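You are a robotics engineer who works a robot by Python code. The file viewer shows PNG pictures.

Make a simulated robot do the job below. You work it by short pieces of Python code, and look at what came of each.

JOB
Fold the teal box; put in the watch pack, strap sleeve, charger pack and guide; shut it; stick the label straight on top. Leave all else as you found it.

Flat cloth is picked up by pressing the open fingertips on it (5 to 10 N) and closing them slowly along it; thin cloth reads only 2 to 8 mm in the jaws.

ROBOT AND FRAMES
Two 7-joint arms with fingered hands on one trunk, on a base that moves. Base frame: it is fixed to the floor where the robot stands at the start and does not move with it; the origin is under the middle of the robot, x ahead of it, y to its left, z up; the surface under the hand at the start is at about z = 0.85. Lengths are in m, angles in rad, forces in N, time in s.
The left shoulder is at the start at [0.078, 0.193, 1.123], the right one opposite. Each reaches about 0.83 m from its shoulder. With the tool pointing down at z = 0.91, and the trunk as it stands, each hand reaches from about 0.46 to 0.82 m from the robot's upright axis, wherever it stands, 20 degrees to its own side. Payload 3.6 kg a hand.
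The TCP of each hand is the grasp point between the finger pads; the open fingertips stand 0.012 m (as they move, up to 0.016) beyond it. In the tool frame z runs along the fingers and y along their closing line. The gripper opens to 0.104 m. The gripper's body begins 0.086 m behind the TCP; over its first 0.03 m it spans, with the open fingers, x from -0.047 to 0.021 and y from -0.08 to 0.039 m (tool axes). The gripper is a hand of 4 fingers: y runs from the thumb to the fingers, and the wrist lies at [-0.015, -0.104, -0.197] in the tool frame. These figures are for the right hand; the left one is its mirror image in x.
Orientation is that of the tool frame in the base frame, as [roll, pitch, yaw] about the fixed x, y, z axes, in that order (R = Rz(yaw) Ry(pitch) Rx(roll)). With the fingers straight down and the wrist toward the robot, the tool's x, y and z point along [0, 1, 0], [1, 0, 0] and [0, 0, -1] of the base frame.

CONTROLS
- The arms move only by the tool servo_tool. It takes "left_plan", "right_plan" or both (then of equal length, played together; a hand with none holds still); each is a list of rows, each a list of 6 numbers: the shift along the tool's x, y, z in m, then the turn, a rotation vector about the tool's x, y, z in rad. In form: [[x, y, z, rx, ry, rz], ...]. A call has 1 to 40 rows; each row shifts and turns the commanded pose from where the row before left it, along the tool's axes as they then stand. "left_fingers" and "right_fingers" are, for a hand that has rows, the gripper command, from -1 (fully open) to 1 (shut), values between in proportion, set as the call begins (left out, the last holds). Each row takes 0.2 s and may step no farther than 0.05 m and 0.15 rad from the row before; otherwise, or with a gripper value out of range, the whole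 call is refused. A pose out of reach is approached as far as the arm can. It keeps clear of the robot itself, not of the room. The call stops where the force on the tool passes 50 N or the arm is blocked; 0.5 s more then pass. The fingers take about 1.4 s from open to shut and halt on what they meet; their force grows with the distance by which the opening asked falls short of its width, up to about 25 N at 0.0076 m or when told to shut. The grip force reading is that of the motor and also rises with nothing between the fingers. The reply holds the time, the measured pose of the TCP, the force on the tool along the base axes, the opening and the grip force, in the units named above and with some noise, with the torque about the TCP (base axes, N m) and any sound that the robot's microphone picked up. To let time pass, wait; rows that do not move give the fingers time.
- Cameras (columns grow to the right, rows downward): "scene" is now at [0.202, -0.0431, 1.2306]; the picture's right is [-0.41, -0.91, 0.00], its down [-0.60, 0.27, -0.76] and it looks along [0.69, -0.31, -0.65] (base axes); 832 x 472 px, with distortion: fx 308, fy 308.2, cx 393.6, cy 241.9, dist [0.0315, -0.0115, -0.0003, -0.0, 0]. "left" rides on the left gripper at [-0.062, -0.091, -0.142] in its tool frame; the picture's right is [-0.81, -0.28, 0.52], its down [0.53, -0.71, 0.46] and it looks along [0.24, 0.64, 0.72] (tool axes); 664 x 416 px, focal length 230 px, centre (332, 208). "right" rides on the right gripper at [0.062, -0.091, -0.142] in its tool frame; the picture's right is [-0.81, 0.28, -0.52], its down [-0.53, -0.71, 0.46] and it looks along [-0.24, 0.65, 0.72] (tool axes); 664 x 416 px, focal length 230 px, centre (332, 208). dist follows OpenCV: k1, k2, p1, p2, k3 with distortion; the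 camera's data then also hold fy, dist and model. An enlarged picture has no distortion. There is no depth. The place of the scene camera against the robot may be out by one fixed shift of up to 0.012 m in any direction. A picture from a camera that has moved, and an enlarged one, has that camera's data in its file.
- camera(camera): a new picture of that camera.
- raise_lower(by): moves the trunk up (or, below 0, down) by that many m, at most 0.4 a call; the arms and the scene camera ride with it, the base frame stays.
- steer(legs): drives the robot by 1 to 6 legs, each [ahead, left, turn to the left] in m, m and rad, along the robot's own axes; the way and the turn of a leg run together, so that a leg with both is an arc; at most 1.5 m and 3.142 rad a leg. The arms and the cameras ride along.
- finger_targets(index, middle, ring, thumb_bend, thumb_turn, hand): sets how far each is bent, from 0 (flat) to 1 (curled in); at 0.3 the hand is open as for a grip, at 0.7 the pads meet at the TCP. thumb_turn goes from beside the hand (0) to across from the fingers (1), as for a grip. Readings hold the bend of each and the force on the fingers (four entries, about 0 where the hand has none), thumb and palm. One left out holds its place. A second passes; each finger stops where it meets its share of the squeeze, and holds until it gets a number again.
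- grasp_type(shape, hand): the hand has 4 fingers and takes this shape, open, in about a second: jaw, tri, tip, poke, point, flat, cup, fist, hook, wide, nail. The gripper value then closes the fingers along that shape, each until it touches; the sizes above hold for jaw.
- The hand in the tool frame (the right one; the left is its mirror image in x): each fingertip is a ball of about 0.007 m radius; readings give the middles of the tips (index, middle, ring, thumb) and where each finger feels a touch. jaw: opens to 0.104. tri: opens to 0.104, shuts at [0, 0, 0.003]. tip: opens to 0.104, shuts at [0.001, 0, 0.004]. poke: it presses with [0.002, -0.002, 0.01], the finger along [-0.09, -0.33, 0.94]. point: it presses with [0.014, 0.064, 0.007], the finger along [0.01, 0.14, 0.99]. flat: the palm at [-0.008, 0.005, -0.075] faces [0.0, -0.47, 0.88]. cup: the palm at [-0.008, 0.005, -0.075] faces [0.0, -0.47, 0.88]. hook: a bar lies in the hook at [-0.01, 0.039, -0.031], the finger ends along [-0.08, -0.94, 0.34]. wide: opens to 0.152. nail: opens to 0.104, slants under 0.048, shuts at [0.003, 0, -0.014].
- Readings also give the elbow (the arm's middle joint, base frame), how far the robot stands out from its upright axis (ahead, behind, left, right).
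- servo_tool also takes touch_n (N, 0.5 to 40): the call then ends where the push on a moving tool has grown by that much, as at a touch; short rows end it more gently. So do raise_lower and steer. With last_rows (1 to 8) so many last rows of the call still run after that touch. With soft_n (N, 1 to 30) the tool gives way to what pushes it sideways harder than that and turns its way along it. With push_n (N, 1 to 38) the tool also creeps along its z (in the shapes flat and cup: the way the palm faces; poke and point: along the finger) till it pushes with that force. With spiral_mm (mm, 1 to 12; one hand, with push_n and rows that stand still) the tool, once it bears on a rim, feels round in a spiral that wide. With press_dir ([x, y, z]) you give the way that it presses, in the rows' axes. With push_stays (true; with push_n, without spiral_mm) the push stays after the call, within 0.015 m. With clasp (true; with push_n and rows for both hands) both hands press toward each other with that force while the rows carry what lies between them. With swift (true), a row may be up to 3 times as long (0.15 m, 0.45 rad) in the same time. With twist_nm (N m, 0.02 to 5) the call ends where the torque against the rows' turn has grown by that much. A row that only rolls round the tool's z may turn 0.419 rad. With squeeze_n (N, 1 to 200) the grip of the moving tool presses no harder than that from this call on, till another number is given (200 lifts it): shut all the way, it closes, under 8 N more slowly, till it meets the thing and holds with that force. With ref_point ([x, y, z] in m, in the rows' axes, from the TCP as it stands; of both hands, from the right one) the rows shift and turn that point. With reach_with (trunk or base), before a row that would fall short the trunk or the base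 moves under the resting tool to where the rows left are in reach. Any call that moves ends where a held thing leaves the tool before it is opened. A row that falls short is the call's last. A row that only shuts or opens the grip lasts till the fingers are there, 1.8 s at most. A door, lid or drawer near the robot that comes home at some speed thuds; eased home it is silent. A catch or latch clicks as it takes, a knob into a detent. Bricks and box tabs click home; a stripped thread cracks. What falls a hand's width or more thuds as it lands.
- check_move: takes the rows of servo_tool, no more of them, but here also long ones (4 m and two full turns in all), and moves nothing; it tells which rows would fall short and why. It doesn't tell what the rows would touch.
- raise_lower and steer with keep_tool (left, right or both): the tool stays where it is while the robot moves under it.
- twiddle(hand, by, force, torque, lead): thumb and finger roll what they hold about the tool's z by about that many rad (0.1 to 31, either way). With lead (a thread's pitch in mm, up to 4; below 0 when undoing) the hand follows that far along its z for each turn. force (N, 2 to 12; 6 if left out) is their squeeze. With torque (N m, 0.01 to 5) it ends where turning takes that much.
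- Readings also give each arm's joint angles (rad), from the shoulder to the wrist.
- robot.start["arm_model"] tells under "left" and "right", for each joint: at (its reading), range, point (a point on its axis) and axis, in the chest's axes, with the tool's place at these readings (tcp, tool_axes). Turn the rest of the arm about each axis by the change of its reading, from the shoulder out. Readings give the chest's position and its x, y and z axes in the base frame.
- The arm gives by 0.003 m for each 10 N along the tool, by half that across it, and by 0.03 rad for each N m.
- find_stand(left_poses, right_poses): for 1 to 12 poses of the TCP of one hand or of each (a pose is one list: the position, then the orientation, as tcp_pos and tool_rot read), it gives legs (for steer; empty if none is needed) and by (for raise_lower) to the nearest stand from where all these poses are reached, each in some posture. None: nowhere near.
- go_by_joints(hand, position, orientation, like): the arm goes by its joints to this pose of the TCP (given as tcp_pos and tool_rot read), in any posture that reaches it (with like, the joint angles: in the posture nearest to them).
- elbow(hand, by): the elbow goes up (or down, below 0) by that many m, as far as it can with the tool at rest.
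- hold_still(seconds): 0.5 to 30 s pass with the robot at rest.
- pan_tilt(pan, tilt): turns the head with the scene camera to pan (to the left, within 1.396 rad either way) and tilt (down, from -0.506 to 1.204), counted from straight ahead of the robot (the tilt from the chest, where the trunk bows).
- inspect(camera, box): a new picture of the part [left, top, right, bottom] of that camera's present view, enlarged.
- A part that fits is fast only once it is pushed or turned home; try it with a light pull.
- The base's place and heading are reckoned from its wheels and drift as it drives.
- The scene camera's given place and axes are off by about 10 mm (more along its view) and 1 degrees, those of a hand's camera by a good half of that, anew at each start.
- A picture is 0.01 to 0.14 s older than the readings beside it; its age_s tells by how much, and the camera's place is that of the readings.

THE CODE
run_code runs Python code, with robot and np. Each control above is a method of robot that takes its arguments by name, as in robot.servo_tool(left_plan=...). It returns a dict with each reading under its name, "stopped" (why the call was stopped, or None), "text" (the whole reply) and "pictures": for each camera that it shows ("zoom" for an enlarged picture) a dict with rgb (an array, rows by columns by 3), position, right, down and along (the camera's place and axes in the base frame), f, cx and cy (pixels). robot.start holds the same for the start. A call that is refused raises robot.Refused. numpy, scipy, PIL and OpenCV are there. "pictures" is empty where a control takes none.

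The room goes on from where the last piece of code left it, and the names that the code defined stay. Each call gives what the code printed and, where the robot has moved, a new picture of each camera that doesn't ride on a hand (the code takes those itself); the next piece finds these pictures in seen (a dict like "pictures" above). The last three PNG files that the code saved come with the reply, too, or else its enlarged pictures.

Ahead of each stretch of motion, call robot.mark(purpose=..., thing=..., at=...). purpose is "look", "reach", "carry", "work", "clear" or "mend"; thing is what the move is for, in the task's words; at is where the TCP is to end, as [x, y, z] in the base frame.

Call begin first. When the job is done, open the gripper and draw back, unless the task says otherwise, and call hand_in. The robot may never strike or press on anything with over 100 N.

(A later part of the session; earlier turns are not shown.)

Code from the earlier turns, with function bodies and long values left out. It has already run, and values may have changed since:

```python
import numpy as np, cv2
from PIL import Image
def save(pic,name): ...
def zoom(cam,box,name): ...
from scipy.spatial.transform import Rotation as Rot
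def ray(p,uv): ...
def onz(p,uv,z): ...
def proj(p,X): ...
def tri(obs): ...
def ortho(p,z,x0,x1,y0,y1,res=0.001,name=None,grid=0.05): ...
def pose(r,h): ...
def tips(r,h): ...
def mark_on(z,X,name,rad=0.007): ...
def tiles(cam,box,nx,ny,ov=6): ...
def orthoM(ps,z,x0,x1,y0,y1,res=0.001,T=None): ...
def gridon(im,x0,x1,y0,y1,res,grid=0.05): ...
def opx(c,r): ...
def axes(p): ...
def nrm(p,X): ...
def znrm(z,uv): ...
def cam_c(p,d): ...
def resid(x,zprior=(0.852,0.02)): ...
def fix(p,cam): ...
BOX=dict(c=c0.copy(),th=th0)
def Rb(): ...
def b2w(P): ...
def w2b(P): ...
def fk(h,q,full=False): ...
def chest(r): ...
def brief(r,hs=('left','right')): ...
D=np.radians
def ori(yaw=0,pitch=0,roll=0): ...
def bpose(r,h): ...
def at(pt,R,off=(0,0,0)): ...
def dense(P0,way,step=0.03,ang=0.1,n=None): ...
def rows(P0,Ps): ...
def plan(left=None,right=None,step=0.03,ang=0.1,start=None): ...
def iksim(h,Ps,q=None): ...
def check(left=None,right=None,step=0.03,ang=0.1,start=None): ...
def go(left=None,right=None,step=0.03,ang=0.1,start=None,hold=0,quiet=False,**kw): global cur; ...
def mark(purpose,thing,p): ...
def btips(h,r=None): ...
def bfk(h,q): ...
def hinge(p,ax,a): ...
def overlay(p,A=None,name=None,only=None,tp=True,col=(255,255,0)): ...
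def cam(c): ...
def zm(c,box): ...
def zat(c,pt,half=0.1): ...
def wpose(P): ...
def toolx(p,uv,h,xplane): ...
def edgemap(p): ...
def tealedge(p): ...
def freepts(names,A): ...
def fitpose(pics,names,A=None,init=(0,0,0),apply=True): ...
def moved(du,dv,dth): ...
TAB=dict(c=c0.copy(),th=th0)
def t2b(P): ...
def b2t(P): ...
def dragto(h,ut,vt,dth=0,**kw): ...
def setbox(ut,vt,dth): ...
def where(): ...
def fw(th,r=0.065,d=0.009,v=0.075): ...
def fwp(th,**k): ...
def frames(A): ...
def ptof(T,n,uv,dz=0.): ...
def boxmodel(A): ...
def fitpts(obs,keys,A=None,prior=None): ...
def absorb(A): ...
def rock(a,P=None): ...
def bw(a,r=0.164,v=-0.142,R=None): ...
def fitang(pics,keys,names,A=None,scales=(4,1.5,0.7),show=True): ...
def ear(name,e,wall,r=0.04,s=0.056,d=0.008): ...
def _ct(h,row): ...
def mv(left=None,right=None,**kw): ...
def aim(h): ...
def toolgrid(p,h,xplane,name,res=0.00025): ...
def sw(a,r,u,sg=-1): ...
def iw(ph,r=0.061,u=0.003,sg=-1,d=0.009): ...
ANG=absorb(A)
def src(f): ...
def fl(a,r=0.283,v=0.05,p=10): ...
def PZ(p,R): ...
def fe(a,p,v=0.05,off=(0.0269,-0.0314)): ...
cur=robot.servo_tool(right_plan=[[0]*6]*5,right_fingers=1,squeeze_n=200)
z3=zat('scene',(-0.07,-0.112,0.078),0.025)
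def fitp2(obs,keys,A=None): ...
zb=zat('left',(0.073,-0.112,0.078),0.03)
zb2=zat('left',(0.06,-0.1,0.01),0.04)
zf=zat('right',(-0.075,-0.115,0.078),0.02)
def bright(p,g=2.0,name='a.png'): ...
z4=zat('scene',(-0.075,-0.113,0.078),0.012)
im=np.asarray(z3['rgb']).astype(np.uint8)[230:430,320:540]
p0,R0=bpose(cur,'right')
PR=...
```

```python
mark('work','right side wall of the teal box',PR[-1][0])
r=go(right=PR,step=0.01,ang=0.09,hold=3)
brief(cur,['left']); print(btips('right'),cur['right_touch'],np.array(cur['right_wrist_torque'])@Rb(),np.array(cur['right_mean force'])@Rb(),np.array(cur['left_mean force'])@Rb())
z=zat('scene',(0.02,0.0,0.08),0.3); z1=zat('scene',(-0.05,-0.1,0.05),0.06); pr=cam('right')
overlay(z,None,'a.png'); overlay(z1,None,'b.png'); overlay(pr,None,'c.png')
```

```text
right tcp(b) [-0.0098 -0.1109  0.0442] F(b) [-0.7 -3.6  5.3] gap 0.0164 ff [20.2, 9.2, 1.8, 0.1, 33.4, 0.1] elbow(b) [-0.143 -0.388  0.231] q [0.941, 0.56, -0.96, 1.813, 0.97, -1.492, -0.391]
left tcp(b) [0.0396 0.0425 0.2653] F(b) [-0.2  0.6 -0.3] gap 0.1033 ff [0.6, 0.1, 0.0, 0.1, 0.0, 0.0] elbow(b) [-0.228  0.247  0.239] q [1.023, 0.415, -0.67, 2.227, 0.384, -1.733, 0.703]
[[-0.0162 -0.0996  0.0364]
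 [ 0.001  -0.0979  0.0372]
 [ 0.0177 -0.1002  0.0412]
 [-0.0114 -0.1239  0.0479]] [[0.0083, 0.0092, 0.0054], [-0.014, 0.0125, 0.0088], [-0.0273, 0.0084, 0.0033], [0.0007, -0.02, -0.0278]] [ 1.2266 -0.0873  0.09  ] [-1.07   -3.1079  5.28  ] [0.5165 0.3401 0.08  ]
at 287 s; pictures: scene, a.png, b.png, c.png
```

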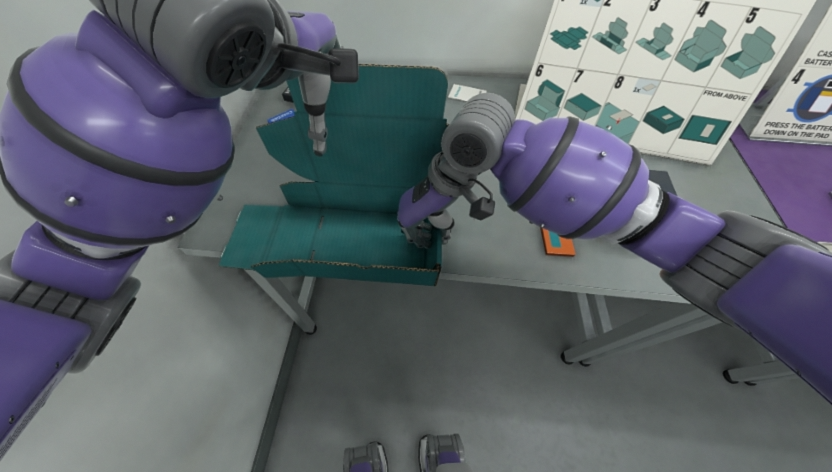

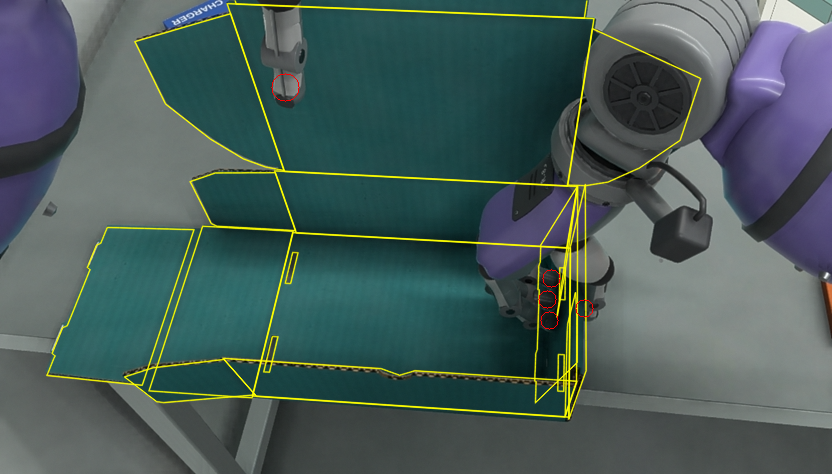

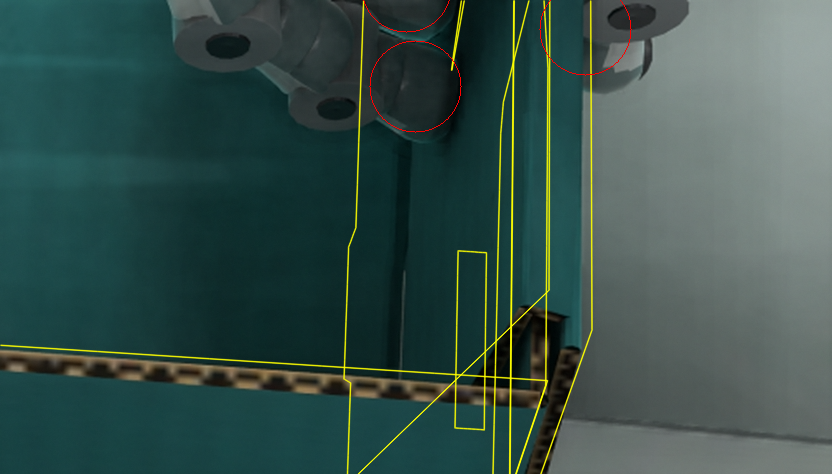

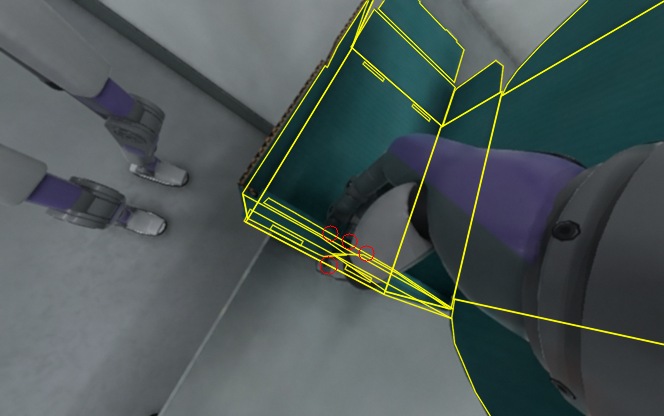

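```python
RL=(0.0277,0.0595,0.0002)
for yaw,p,v in((-20,10,-0.05),(-30,8,-0.05),(-30,0,-0.04)):
    Rf=ori(yaw,p)
    P=[PZ((0.047,0.042,0.29),ori(0,14)),PZ((0.035,0.042,0.315),ori(0,13)),PZ((-0.04,0.035,0.305),ori(-5,10)),at((-0.09,0.0,0.17),ori(yaw*0.7,p),RL),at((-0.106,v,0.10),Rf,RL),at((-0.104,v,0.064),Rf,RL)]
    print(yaw,p); check(left=P)
```

```text
-20 10
left 17 rows; sim q [ 0.4   0.62 -1.21  2.45 -0.23 -1.32  0.83] err 0.1065 elbow end [-0.405  0.264  0.166] v range [0.234 0.271] min w 0.164 wrist [-0.292  0.005  0.23 ]
left hand would fall short: row 4, 5, 6, 7 (row 4: joint 4 at its end (1 is at the shoulder); short by 0.073 m and 0.052 rad; another posture of the arm reaches the last pose; with reach_with the robot looks for a place from which the rows are in reach)
left 
-30 8
left 17 rows; sim q [ 0.31  0.66 -1.01  2.47  0.02 -1.21  0.54] err 0.1069 elbow end [-0.425  0.273  0.171] v range [0.234 0.277] min w 0.169 wrist [-0.275  0.034  0.237]
left hand would fall short: row 4, 5, 6, 7 (row 4: joint 4 at its end (1 is at the shoulder); short by 0.072 m and 0.105 rad; another posture of the arm reaches the last pose; with reach_with the robot looks for a place from which the rows are in reach)
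left 
-30 0
left 17 rows; sim q [ 0.42  0.61 -0.99  2.48  0.19 -1.43  0.51] err 0.072 elbow end [-0.394  0.266  0.169] v range [0.234 0.266] min w 0.168 wrist [-0.252  0.031  0.261]
left hand would fall short: row 4, 5, 6, 7 (row 4: joint 4 at its end (1 is at the shoulder); short by 0.059 m and 0.105 rad; another posture of the arm reaches the last pose; with reach_with the robot looks for a place from which the rows are in reach)
left
at 287 s; pictures: scene
```

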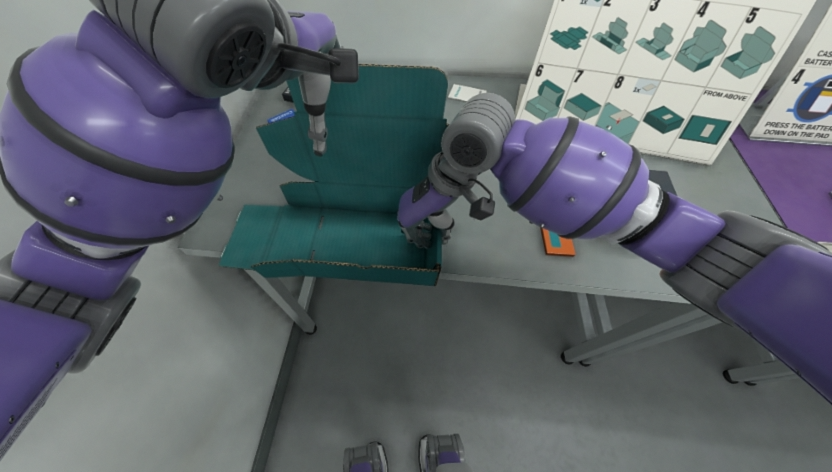

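```python
TL=(0.0,-0.06,0.002)
Rf=ori(0,-3,-15)
P=[PZ((0.047,0.042,0.29),ori(0,13)),PZ((0.04,0.042,0.317),ori(0,12)),PZ((-0.008,0.04,0.315),ori(0,8)),PZ((-0.016,0.035,0.22),ori(0,3,-5)),at((-0.098,0.012,0.125),ori(0,0,-13),TL),at((-0.101,0.007,0.09),Rf,TL),at((-0.099,0.005,0.064),Rf,TL)]
check(left=P)
```

```text
left 15 rows; sim q [ 0.5   0.44 -0.65  2.13  0.36 -1.39  0.73] err 0.0001 elbow end [-0.354  0.23   0.156] v range [0.23  0.261] min w 0.156 wrist [-0.133  0.072  0.255]
every row is in reach
left
at 287 s; pictures: scene
```

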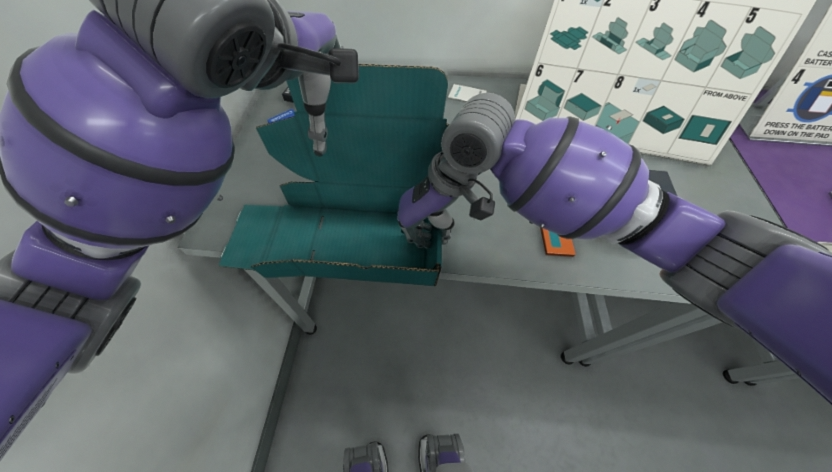

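```python
mark('reach','front wall of the teal box',P[-1][0])
r=mv(left=P,step=0.035,ang=0.1,hold=1)
brief(cur,['right']); print(btips('left'))
z=zat('scene',(0.02,0.0,0.08),0.3); pl=cam('left'); pr=cam('right')
A=dict(ANG); A.update(du=0,dv=0,yaw=0)
A=fitang([z,pl,pr],['du','dv','yaw','F','B','lid'],['F','flap','wR','wL','eBL','iL','eFL'],A)
overlay(z,A,'a.png'); overlay(pl,A,'b.png'); overlay(pr,A,'c.png')
```

```text
left tcp(b) [-0.0375  0.0042  0.0615] F(b) [-1.6  0.2  3.5] gap 0.1039 ff [0.0, 0.0, 0.1, 0.0, 3.2, 0.1] elbow(b) [-0.321  0.284  0.205] q [0.728, 0.632, -0.948, 2.121, 0.44, -1.262, 1.012]
right tcp(b) [-0.0098 -0.1107  0.044 ] F(b) [-0.2 -2.6  3.3] gap 0.0159 ff [19.9, 8.5, 2.1, 0.0, 32.1, 0.0] elbow(b) [-0.143 -0.389  0.231] q [0.941, 0.56, -0.96, 1.812, 0.969, -1.494, -0.389]
[[ 0.0208 -0.0031  0.058 ]
 [ 0.0233  0.0129  0.0534]
 [ 0.0217  0.0305  0.0509]
 [-0.0974  0.0063  0.0637]]
{'du': -1.8, 'dv': -2.0, 'yaw': -0.2, 'F': 84.4, 'B': 83.1, 'lid': 2.2} inliers 141 of 810
at 290 s; pictures: scene, a.png, b.png, c.png
```

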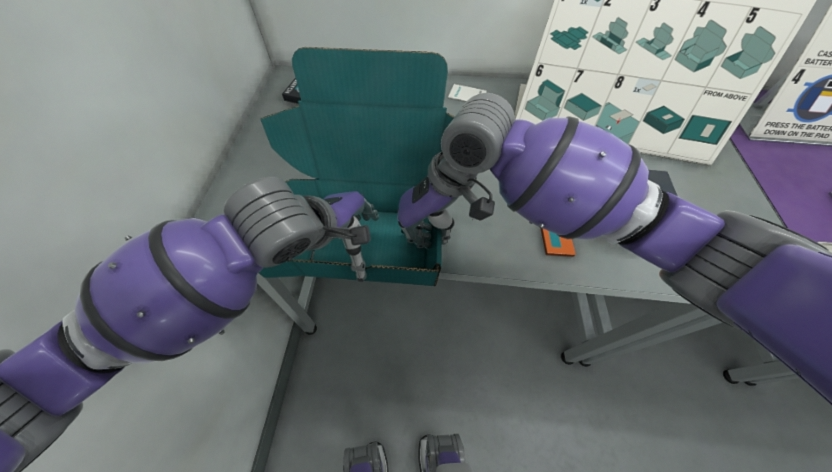

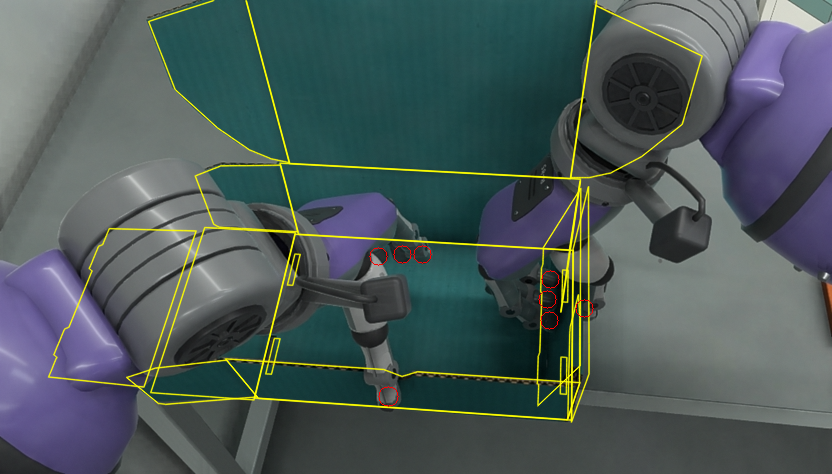

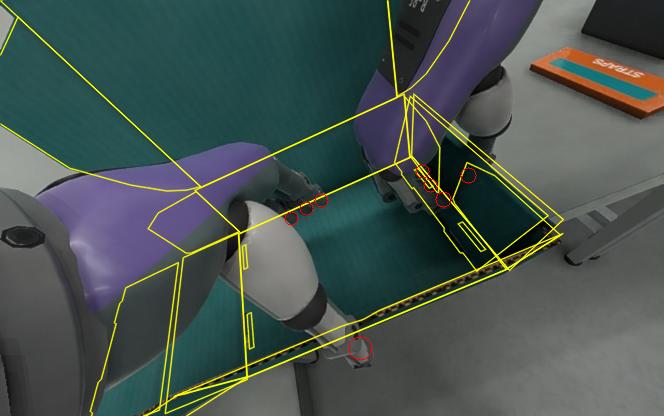

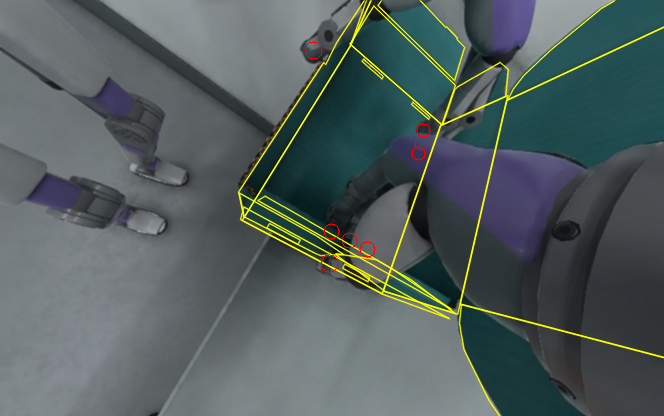

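```python
A=absorb(A); ANG.update(A); ANG.update(oR=90.5,tR=60,iR=112)
print(cur['left_touch'],cur['left_fingertips'][3],btips('left')[3])
p0,R0=aim('left'); print(p0)
PL=[PZ(p0+np.array([0.0085,0,0.001]),R0)]
mark('work','front wall of the teal box',PL[-1][0])
r=mv(left=PL,step=0.003,hold=3,touch_n=9)
brief(cur,['right']); print(btips('left')[3],cur['left_touch'],btips('right'),np.array(cur['right_wrist_torque'])@Rb())
z=zat('scene',(0.02,0.0,0.08),0.3); pl=cam('left'); pr=cam('right'); z1=zat('scene',(-0.06,-0.1,0.06),0.04)
A=dict(ANG); A.update(du=0,dv=0,yaw=0,F=88)
A=fitang([z,pl,pr],['du','dv','yaw','F','B','lid'],['F','flap','wR','wL','eBL','iL','eFL'],A)
overlay(z,A,'a.png'); save(z1,'b.png'); overlay(pl,A,'c.png')
```

```text
[None, None, None, [0.004, -0.0509, -0.0151]] [0.0013, -0.0599, 0.0002] [-0.0956  0.0081  0.0637]
[-0.0359  0.007   0.0615]
left tcp(b) [-0.0295  0.0074  0.062 ] F(b) [-5.6  0.9 -0.4] gap 0.104 ff [0.0, 0.0, 0.0, 0.1, 5.2, 0.0] elbow(b) [-0.314  0.286  0.202] q [0.74, 0.62, -0.946, 2.096, 0.449, -1.257, 1.0]
right tcp(b) [-0.008  -0.1076  0.0441] F(b) [ 2.4 -1.4  4. ] gap 0.0158 ff [20.9, 6.6, 1.9, 0.1, 29.4, 0.0] elbow(b) [-0.137 -0.386  0.229] q [0.944, 0.557, -0.962, 1.81, 0.965, -1.497, -0.386]
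[-0.0902  0.0072  0.0637] [None, None, None, [-0.0009, -0.0535, -0.0048]] [[-0.0142 -0.0963  0.0363]
 [ 0.0037 -0.0949  0.0364]
 [ 0.0192 -0.096   0.0409]
 [-0.0096 -0.1203  0.0471]] [ 0.9663 -0.0518  0.    ]
{'du': 3.6, 'dv': 0.8, 'yaw': 0.1, 'F': 81.5, 'B': 83.0, 'lid': 2.2} inliers 117 of 810
at 292 s; pictures: scene, a.png, b.png, c.png
```

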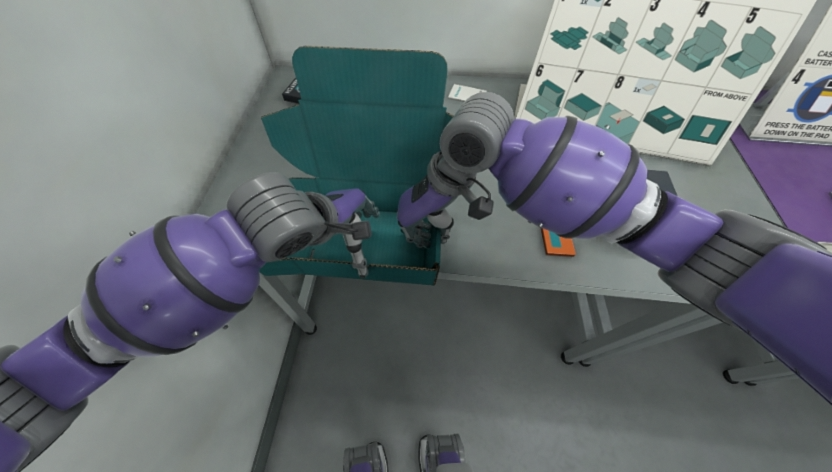

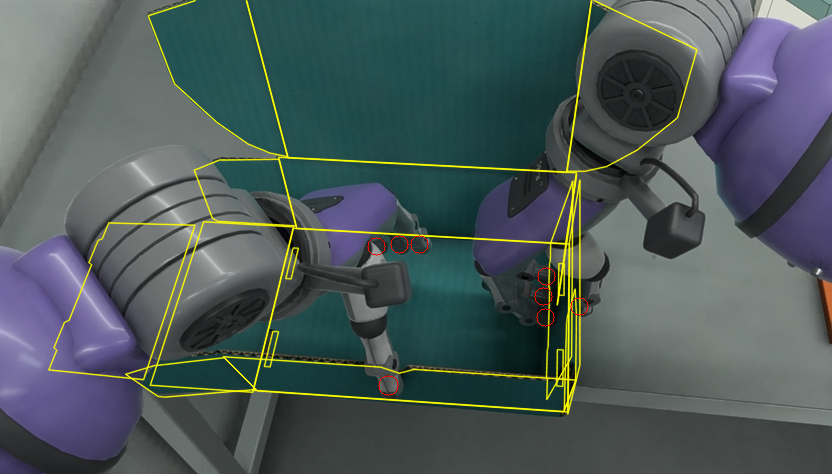

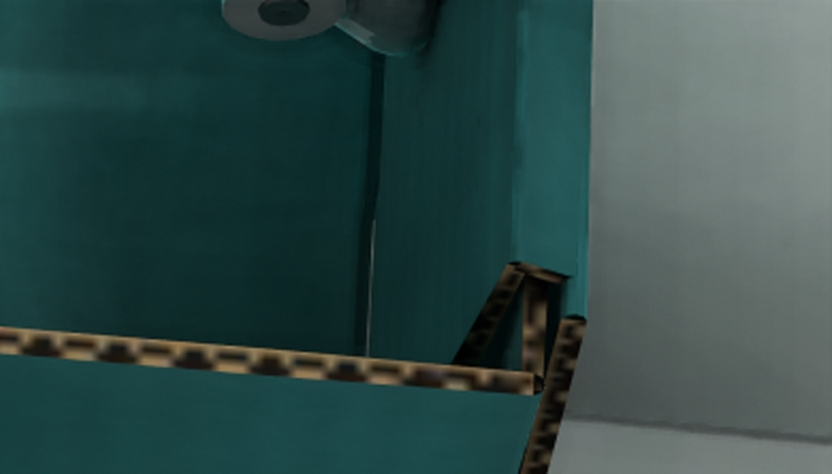

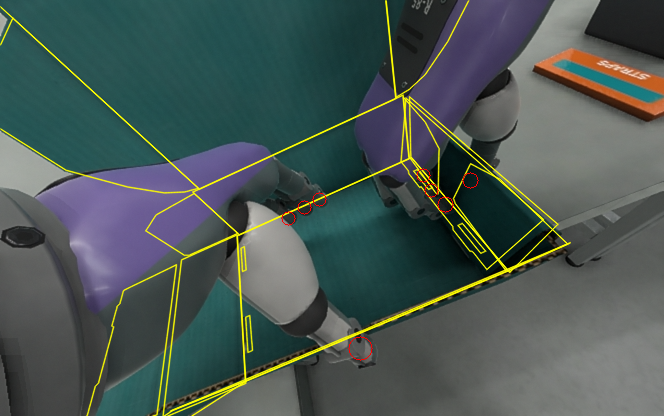

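```python
ANG.update(F=83.3,B=83.0,lid=2.2)
dth=TAB['th']-BOX['th']; ev=np.array([-np.sin(dth),np.cos(dth),0]); print(where(),ev)
p0,R0=aim('right'); pl0,Rl0=aim('left')
S=-0.10*ev
PR=[PZ(p0+S*0.02,R0),PZ(p0+S,R0)]
PL=[PZ(pl0+np.array([-0.012,0.003,0]),Rl0),at(np.array([-0.106,0.157,0.058])+S,ori(0,-3,-10),TL)]
check(left=PL,right=PR)
```

```text
box in table frame [-0.1281 -0.0073] 1.46
None [0.0254 0.9997 0.    ]
left 5 rows; sim q [ 0.71  0.76 -0.93  2.17  0.46 -1.26  0.97] err 0.0002 elbow end [-0.339  0.317  0.221] v range [0.291 0.317] min w 0.205 wrist [-0.143  0.107  0.254]
right 5 rows; sim q [ 0.83  0.85 -0.86  1.93  1.09 -1.41 -0.52] err 0.0 elbow end [-0.176 -0.468  0.255] v range [-0.468 -0.389] min w 0.229 wrist [-0.003 -0.236  0.263]
every row is in reach
left
at 292 s; pictures: scene
```

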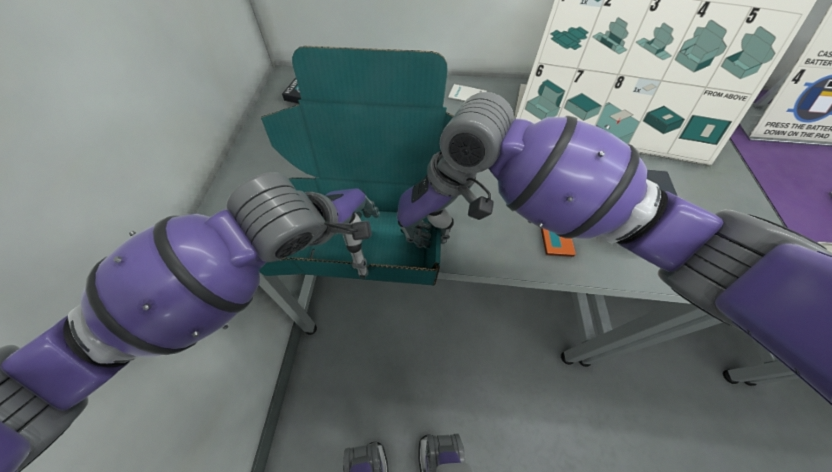

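```python
evw=np.array([-np.sin(TAB['th']),np.cos(TAB['th'])]); leg=-0.11*evw
pw0=np.array(cur['right_tcp_pos']); print(cur['robot x, y, heading'],leg)
robot.mark(purpose='carry',thing='teal box',at=[float(pw0[0]+leg[0]),float(pw0[1]+leg[1]),float(pw0[2])])
cur=robot.steer(legs=[[float(leg[0]),float(leg[1]),0.0]])
d=np.array(cur['right_tcp_pos'])-pw0; print(d,cur['robot x, y, heading'],cur['stopped'])
BOX['c']=BOX['c']+d[:2]; brief(cur); where()
z=zat('scene',(0.02,0.0,0.08),0.3); pl=cam('left'); pr=cam('right')
overlay(z,None,'a.png'); overlay(pl,None,'b.png'); overlay(pr,None,'c.png')
```

```text
[-0.0009, -0.1005, -0.001] [-0.0231 -0.1075]
[-0.0241 -0.1087 -0.0018] [-0.0211, -0.2089, -0.002] None
left tcp(b) [-0.0271  0.0069  0.0634] F(b) [-3.   1.6  1.1] gap 0.103 ff [0.0, 0.0, 0.1, 0.1, 3.2, 0.1] elbow(b) [-0.309  0.285  0.205] q [0.744, 0.618, -0.944, 2.096, 0.449, -1.258, 1.0]
right tcp(b) [-0.008  -0.1076  0.0423] F(b) [ 1.3 -1.   3.4] gap 0.0154 ff [23.3, 3.6, 0.9, 0.0, 28.3, 0.1] elbow(b) [-0.136 -0.383  0.228] q [0.944, 0.555, -0.963, 1.808, 0.963, -1.501, -0.38]
box in table frame [-0.1288 -0.1186] 1.46
at 294 s; pictures: scene, a.png, b.png, c.png
```

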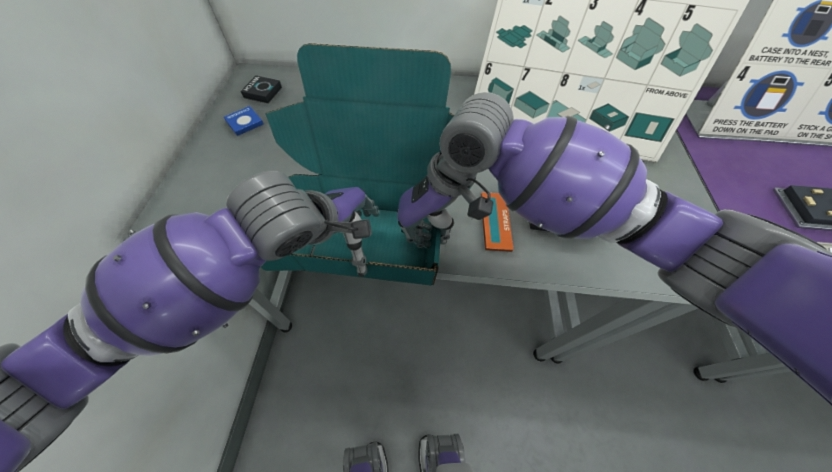

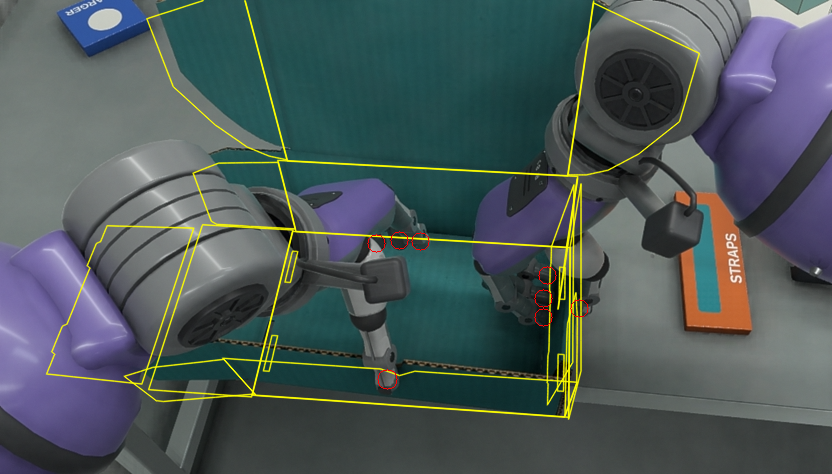

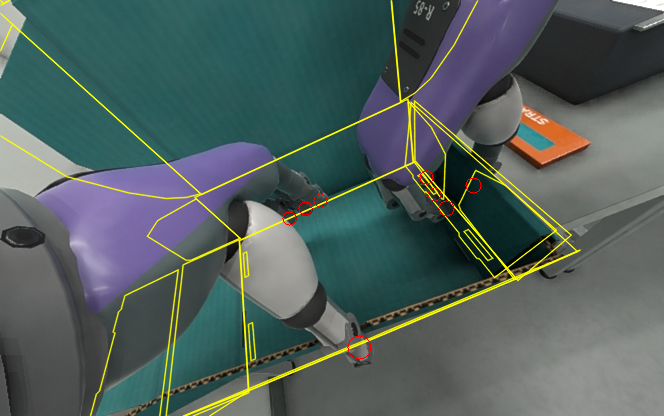

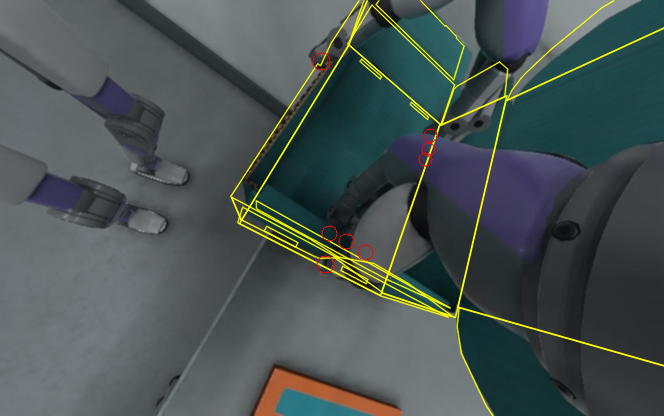

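```python
z1=zat('scene',(-0.06,-0.1,0.06),0.04); zr=zat('right',(-0.07,-0.115,0.06),0.06)
best=None
for F0 in (84,88,91):
    for y0 in (-1.5,-3):
        A=dict(ANG); A.update(du=4,dv=0,yaw=y0,F=F0)
        A=fitang([z,pl,pr],['du','dv','yaw','F','B','lid'],['F','flap','wR','wL','eBL','iL'],A)
save(z1,'a.png'); save(zr,'b.png'); overlay(z,A,'c.png')
```

```text
{'du': 8.2, 'dv': 2.0, 'yaw': -2.0, 'F': 81.9, 'B': 82.7, 'lid': 1.6} inliers 106 of 738
{'du': 6.0, 'dv': 2.5, 'yaw': -2.7, 'F': 82.2, 'B': 82.4, 'lid': 2.5} inliers 110 of 738
{'du': 4.9, 'dv': 3.1, 'yaw': -2.9, 'F': 85.4, 'B': 82.1, 'lid': 2.3} inliers 147 of 738
{'du': 4.0, 'dv': 3.7, 'yaw': -3.0, 'F': 83.5, 'B': 81.0, 'lid': 4.2} inliers 142 of 738
{'du': 10.1, 'dv': -2.0, 'yaw': -1.2, 'F': 83.8, 'B': 82.7, 'lid': 4.0} inliers 70 of 738
{'du': 4.1, 'dv': 1.7, 'yaw': -3.0, 'F': 86.0, 'B': 81.3, 'lid': 4.4} inliers 129 of 738
at 294 s; pictures: a.png, b.png, c.png
```

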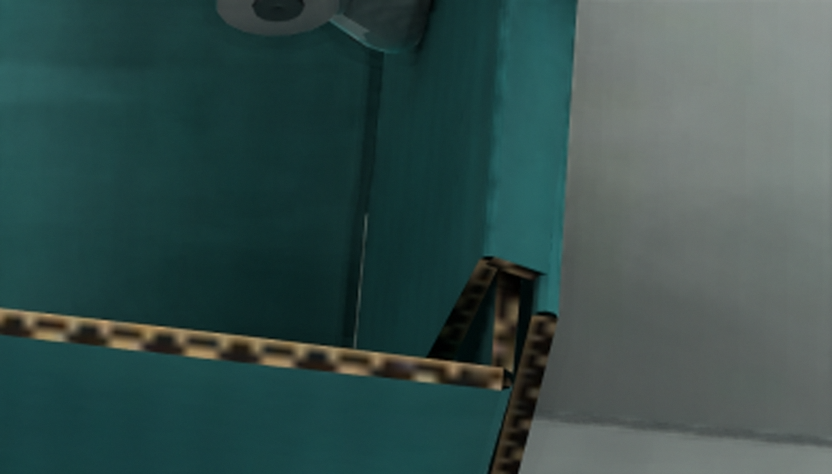

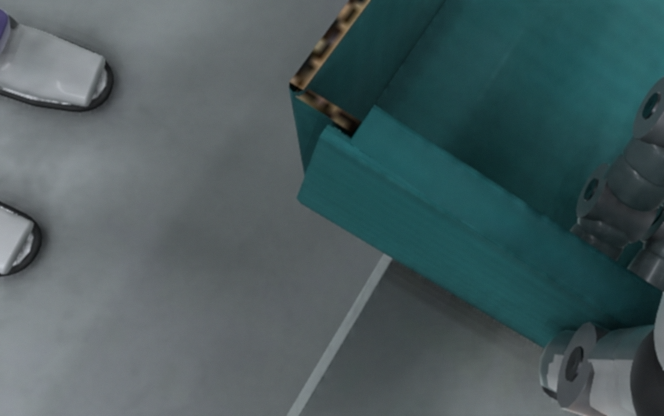

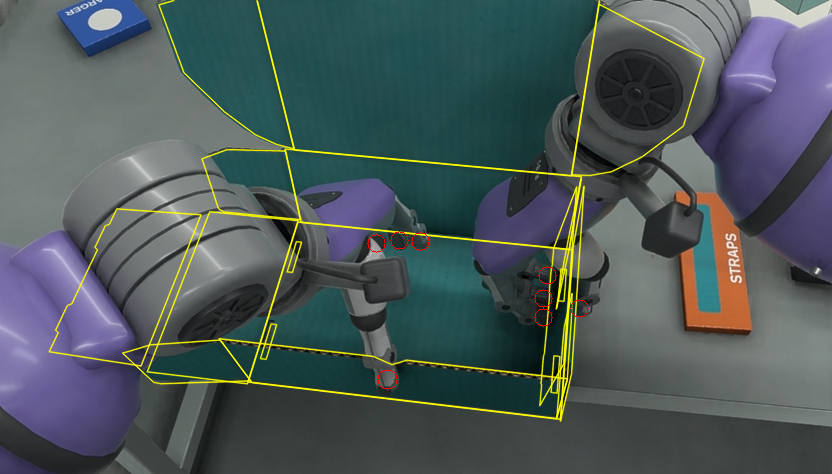

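```python
A=dict(ANG); A.update(du=6,dv=3,yaw=-2.9,F=83.8,B=82.5)
A=fitang([z,pl,pr],['du','dv','yaw','B','lid'],['F','flap','wR','wL','eBL'],A,scales=(2,1,0.7))
overlay(z,A,'a.png'); overlay(pl,A,'b.png')
A=absorb(A); ANG.update(A); where()
print(btips('left'),btips('right'))
pl0,Rl0=aim('left')
PL=[PZ(pl0+np.array([-0.012,0.01,0]),Rl0),at(np.array([-0.106,0.158,0.058]),ori(0,-3,-12),TL)]
check(left=PL)
```

```text
{'du': 7.3, 'dv': 4.5, 'yaw': -3.1, 'B': 83.9, 'lid': 0.0} inliers 141 of 599
box in table frame [-0.1216 -0.1139] -1.67
[[ 0.0241 -0.0035  0.0598]
 [ 0.0257  0.0127  0.0553]
 [ 0.0231  0.0301  0.0529]
 [-0.0932 -0.0016  0.0639]] [[-0.0151 -0.1011  0.0344]
 [ 0.0019 -0.0995  0.0346]
 [ 0.018  -0.1004  0.041 ]
 [-0.0101 -0.1255  0.0454]]
left 6 rows; sim q [ 0.72  1.02 -0.83  2.    0.83 -0.93  0.67] err 0.0 elbow end [-0.398  0.342  0.278] v range [0.274 0.342] min w 0.208 wrist [-0.14   0.215  0.252]
every row is in reach
left
at 294 s; pictures: scene, a.png, b.png
```

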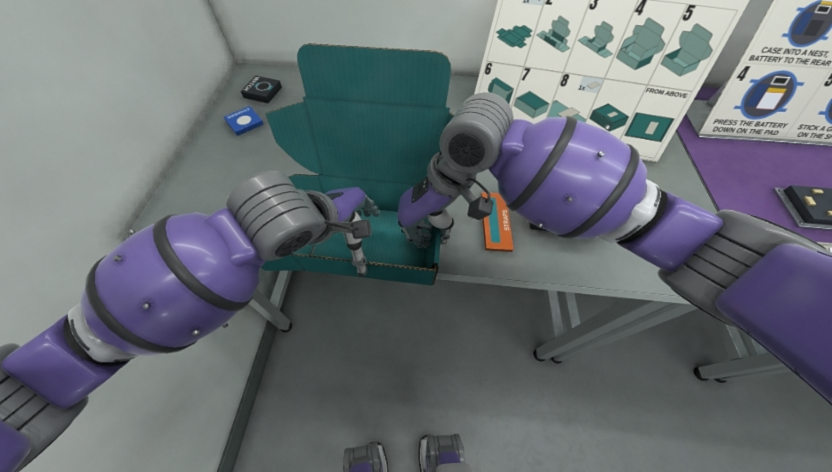

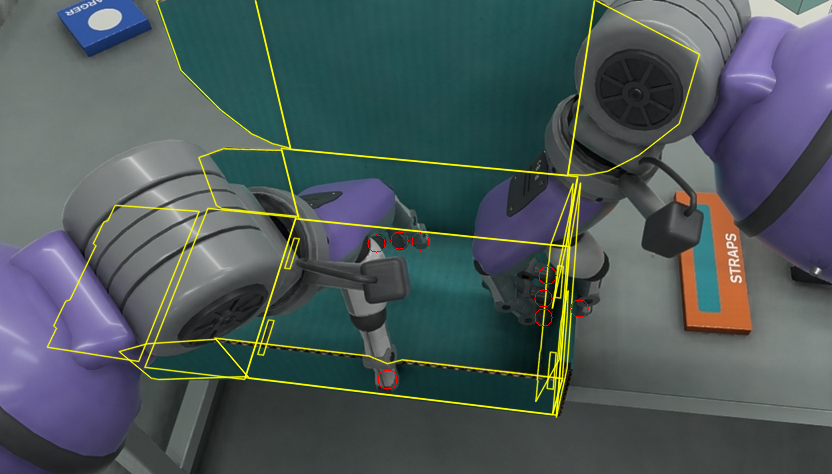

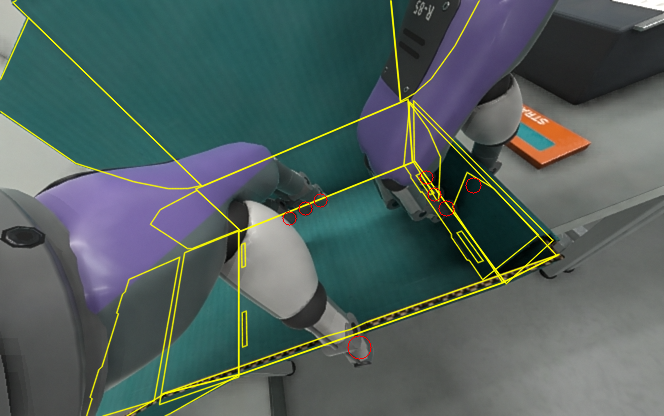

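```python
moved(0,-0.0015,0)
pl0,Rl0=aim('left'); RF=ori(0,-3,-10)
PL=[PZ(pl0+np.array([-0.012,0.012,0]),Rl0),at(np.array([-0.108,0.10,0.058]),ori(0,-3,-12),TL),at(np.array([-0.108,0.172,0.056]),RF,TL)]
mark('reach','left front ear of the teal box',PL[-1][0])
r=mv(left=PL,step=0.035)
print(btips('left')[3])
mark('work','left front ear of the teal box',PL[-1][0])
cur=robot.finger_targets(thumb_bend=0.63,hand='left'); brief(cur); print(btips('left'),cur['left_fingertips'])
z=zat('scene',(0.02,0.03,0.08),0.3); pl=cam('left')
A=dict(ANG); A['eFL']=28
overlay(z,A,'a.png'); overlay(pl,A,'b.png')
```

```text
left tcp(b) [-0.0467  0.1717  0.0551] F(b) [ 0.8 -0.1 -0.8] gap 0.1024 ff [0.0, 0.0, 0.0, 0.0, 0.1, 0.1] elbow(b) [-0.401  0.345  0.278] q [0.709, 1.028, -0.817, 1.99, 0.827, -0.934, 0.641]
[-0.1063  0.1762  0.0558]
left tcp(b) [-0.0468  0.1715  0.055 ] F(b) [-0.2  1.5  1. ] gap 0.0475 ff [0.0, 0.1, 0.0, 0.0, 0.6, 0.1] elbow(b) [-0.401  0.345  0.278] q [0.707, 1.028, -0.817, 1.991, 0.824, -0.935, 0.644]
right tcp(b) [-0.0081 -0.1107  0.044 ] F(b) [-0.2 -1.4  2.2] gap 0.0147 ff [19.8, 3.7, 0.8, 0.1, 24.8, 0.0] elbow(b) [-0.128 -0.398  0.227] q [0.935, 0.564, -0.953, 1.817, 0.969, -1.487, -0.382]
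[[ 0.0114  0.1644  0.0506]
 [ 0.014   0.1808  0.0475]
 [ 0.0124  0.1985  0.0465]
 [-0.0503  0.1619  0.0598]] [[-0.006, 0.0585, 0.0025], [0.0107, 0.061, 0.0026], [0.0283, 0.0592, 0.0005], [-0.0104, -0.0036, -0.0028]]
at 297 s; pictures: scene, a.png, b.png
```

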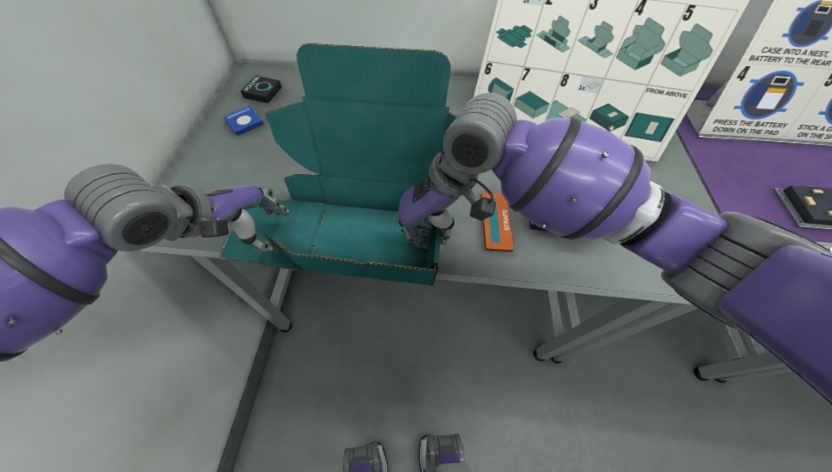

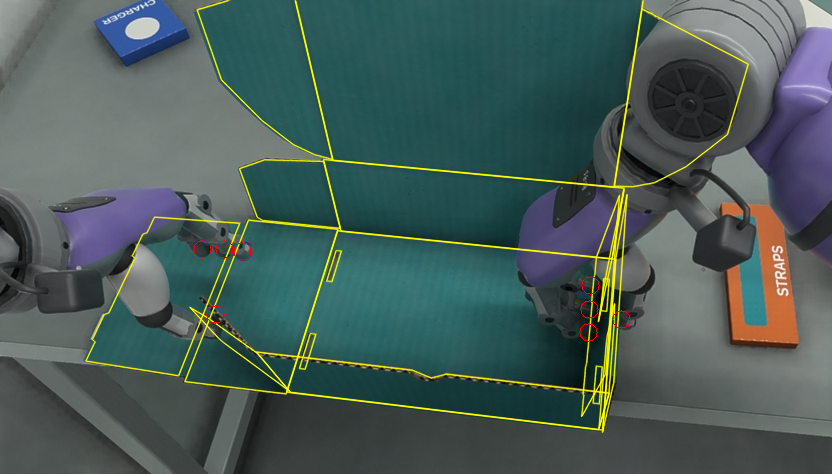

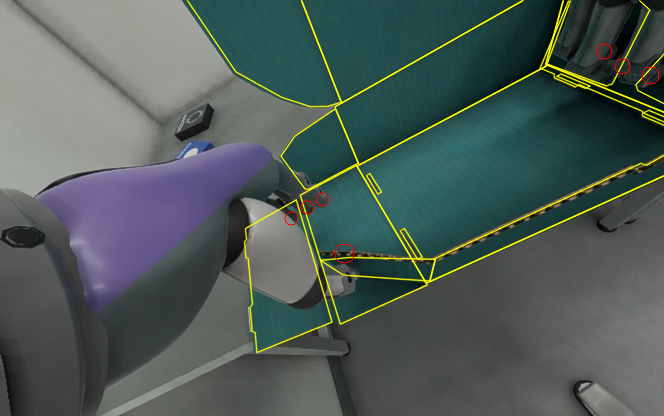

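```python
TL2=np.array(cur['left_fingertips'][3])
def eF(e,d,s=0.054,w=0.058): 
    a=D(e); return np.array([-0.0835+s*np.sin(a)-d*np.cos(a),0.115+s*np.cos(a)+d*np.sin(a),w])
PL=[at(eF(e,d),RF,TL2) for e,d in((55,.009),(72,.009),(90,.009),(108,.01),(125,.013),(142,.016),(155,.019),(165,.02))]
mark('work','left front ear of the teal box',PL[-1][0])
r=mv(left=PL,step=0.018,hold=1)
print(btips('left')[3],cur['left_touch'])
z=zat('scene',(-0.04,0.06,0.06),0.15); pl=cam('left')
A=dict(ANG); A['eFL']=162
overlay(z,A,'a.png'); overlay(pl,A,'b.png')
```

```text
left tcp(b) [-0.0393  0.0756  0.0543] F(b) [ 1.  -0.5  0.1] gap 0.0588 ff [0.0, 0.1, 0.0, 0.0, 0.7, 0.0] elbow(b) [-0.36   0.302  0.234] q [0.745, 0.791, -0.906, 2.082, 0.564, -1.168, 0.852]
[-0.054   0.0712  0.0518] [None, None, None, [-0.0057, -0.0343, -0.0164]]
at 299 s; pictures: scene, a.png, b.png
```

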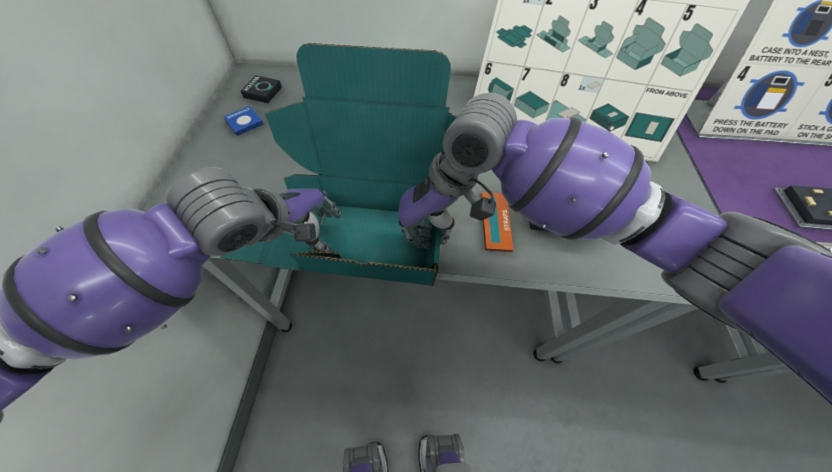

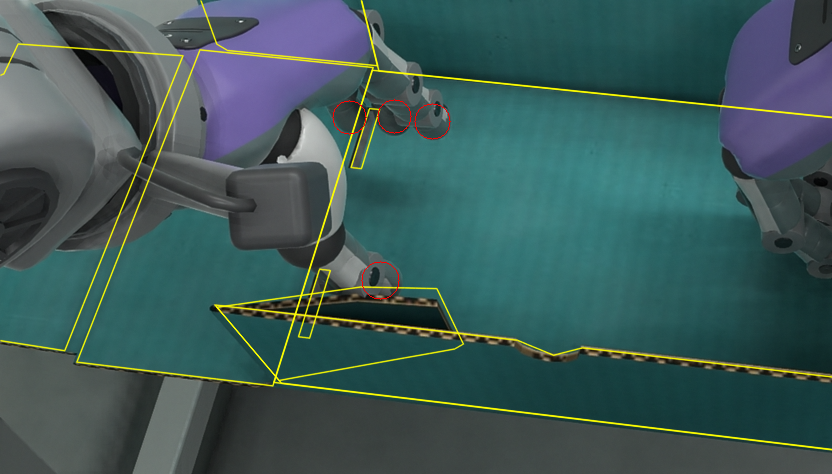

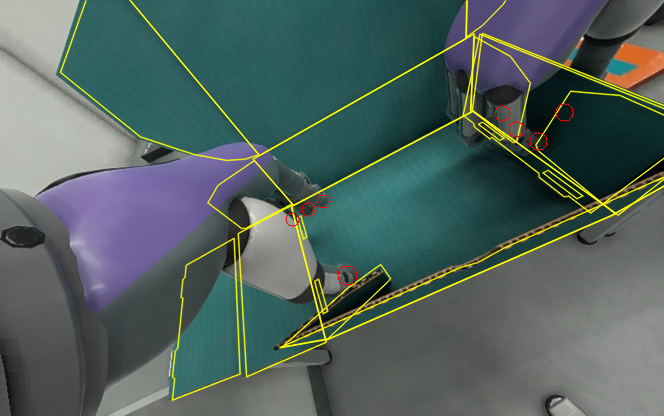

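```python
TL2=np.array(cur['left_fingertips'][3]); IL=np.array(cur['left_fingertips'][0]); print(TL2,IL)
def eB(e,d,w,s=0.056,h=0.082): 
    a=D(e); return np.array([h-s*np.sin(a)+d*np.cos(a),0.115+s*np.cos(a)+d*np.sin(a),w])
RB=ori(0,0,-25)
PA=[at((-0.036,0.09,0.056),RF,TL2),at((-0.035,0.135,0.055),ori(0,-2,-14),TL2),at((0.05,0.20,0.045),ori(0,0,-22),IL),at((0.085,0.207,0.04),RB,IL),at((0.108,0.203,0.04),RB,IL),at((0.108,0.172,0.04),RB,IL)]
PB=[at(eB(e,d,w),ori(0,p,ro),IL) for e,d,w,p,ro in((10,.014,.04,0,-25),(28,.013,.042,-2,-24),(46,.011,.046,-7,-22),(64,.01,.05,-12,-19),(82,.009,.053,-16,-16),(100,.009,.054,-17,-14),(118,.012,.054,-16,-12),(135,.015,.053,-12,-11),(150,.016,.052,-7,-10),(164,.016,.052,-4,-10))]
check(left=PA); check(left=PA+PB)
for p in PB: print(np.round(p[0]+p[1]@TL2,3),np.round(p[0]+p[1]@IL,3))
```

```text
[-0.0038 -0.0145  0.004 ] [-0.006   0.0585  0.0025]
left 11 rows; sim q [ 0.88  0.81 -0.85  1.48  1.28 -0.75  0.23] err 0.0001 elbow end [-0.338  0.315  0.256] v range [0.308 0.344] min w 0.24 wrist [-0.055  0.275  0.212]
every row is in reach
left 
left 22 rows; sim q [ 0.91  0.76 -1.02  1.96  0.65 -1.13  0.86] err 0.0001 elbow end [-0.325  0.302  0.248] v range [0.302 0.344] min w 0.24 wrist [-0.097  0.123  0.256]
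every row is in reach
left 
[0.013 0.174 0.038] [0.086 0.173 0.04 ]
[-0.006  0.173  0.042] [0.067 0.171 0.042]
[-0.023  0.167  0.052] [0.049 0.162 0.046]
[-0.036  0.155  0.062] [0.036 0.149 0.05 ]
[-0.043  0.139  0.07 ] [0.028 0.132 0.053]
[-0.045  0.121  0.073] [0.025 0.114 0.054]
[-0.044  0.105  0.072] [0.027 0.099 0.054]
[-0.04   0.091  0.066] [0.032 0.086 0.053]
[-0.032  0.078  0.059] [0.04  0.075 0.052]
[-0.022  0.068  0.055] [0.051 0.066 0.052]
at 299 s; pictures: scene
```

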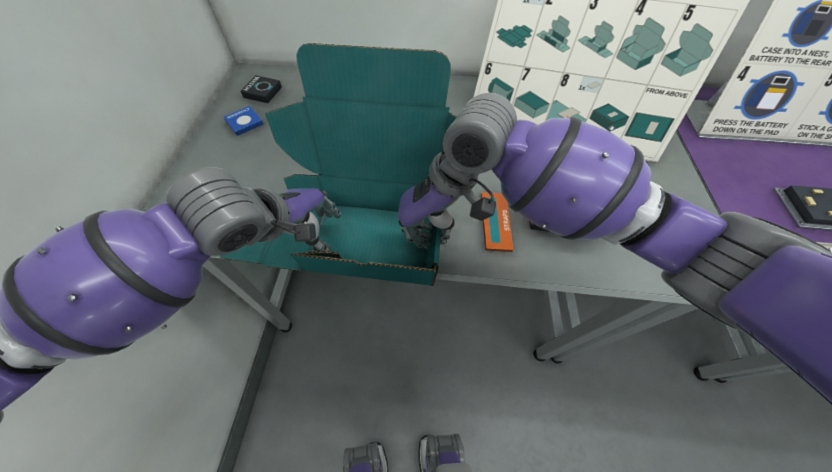

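```python
mark('reach','left back ear of the teal box',PA[-1][0])
r=mv(left=PA,step=0.025)
print(btips('left'))
z=zat('scene',(0.02,0.1,0.06),0.2); pl=cam('left')
ANG['eFL']=90
overlay(z,None,'a.png'); overlay(pl,None,'b.png')
```

```text
left tcp(b) [0.0506 0.1785 0.0384] F(b) [-0.3 -0.4 -0.1] gap 0.0582 ff [0.0, 0.1, 0.0, 0.0, 0.0, 0.0] elbow(b) [-0.335  0.314  0.257] q [0.878, 0.805, -0.838, 1.473, 1.278, -0.756, 0.22]
[[0.1091 0.1717 0.0389]
 [0.1117 0.1868 0.0318]
 [0.11   0.2036 0.0262]
 [0.0361 0.1735 0.0363]]
at 302 s; pictures: scene, a.png, b.png
```

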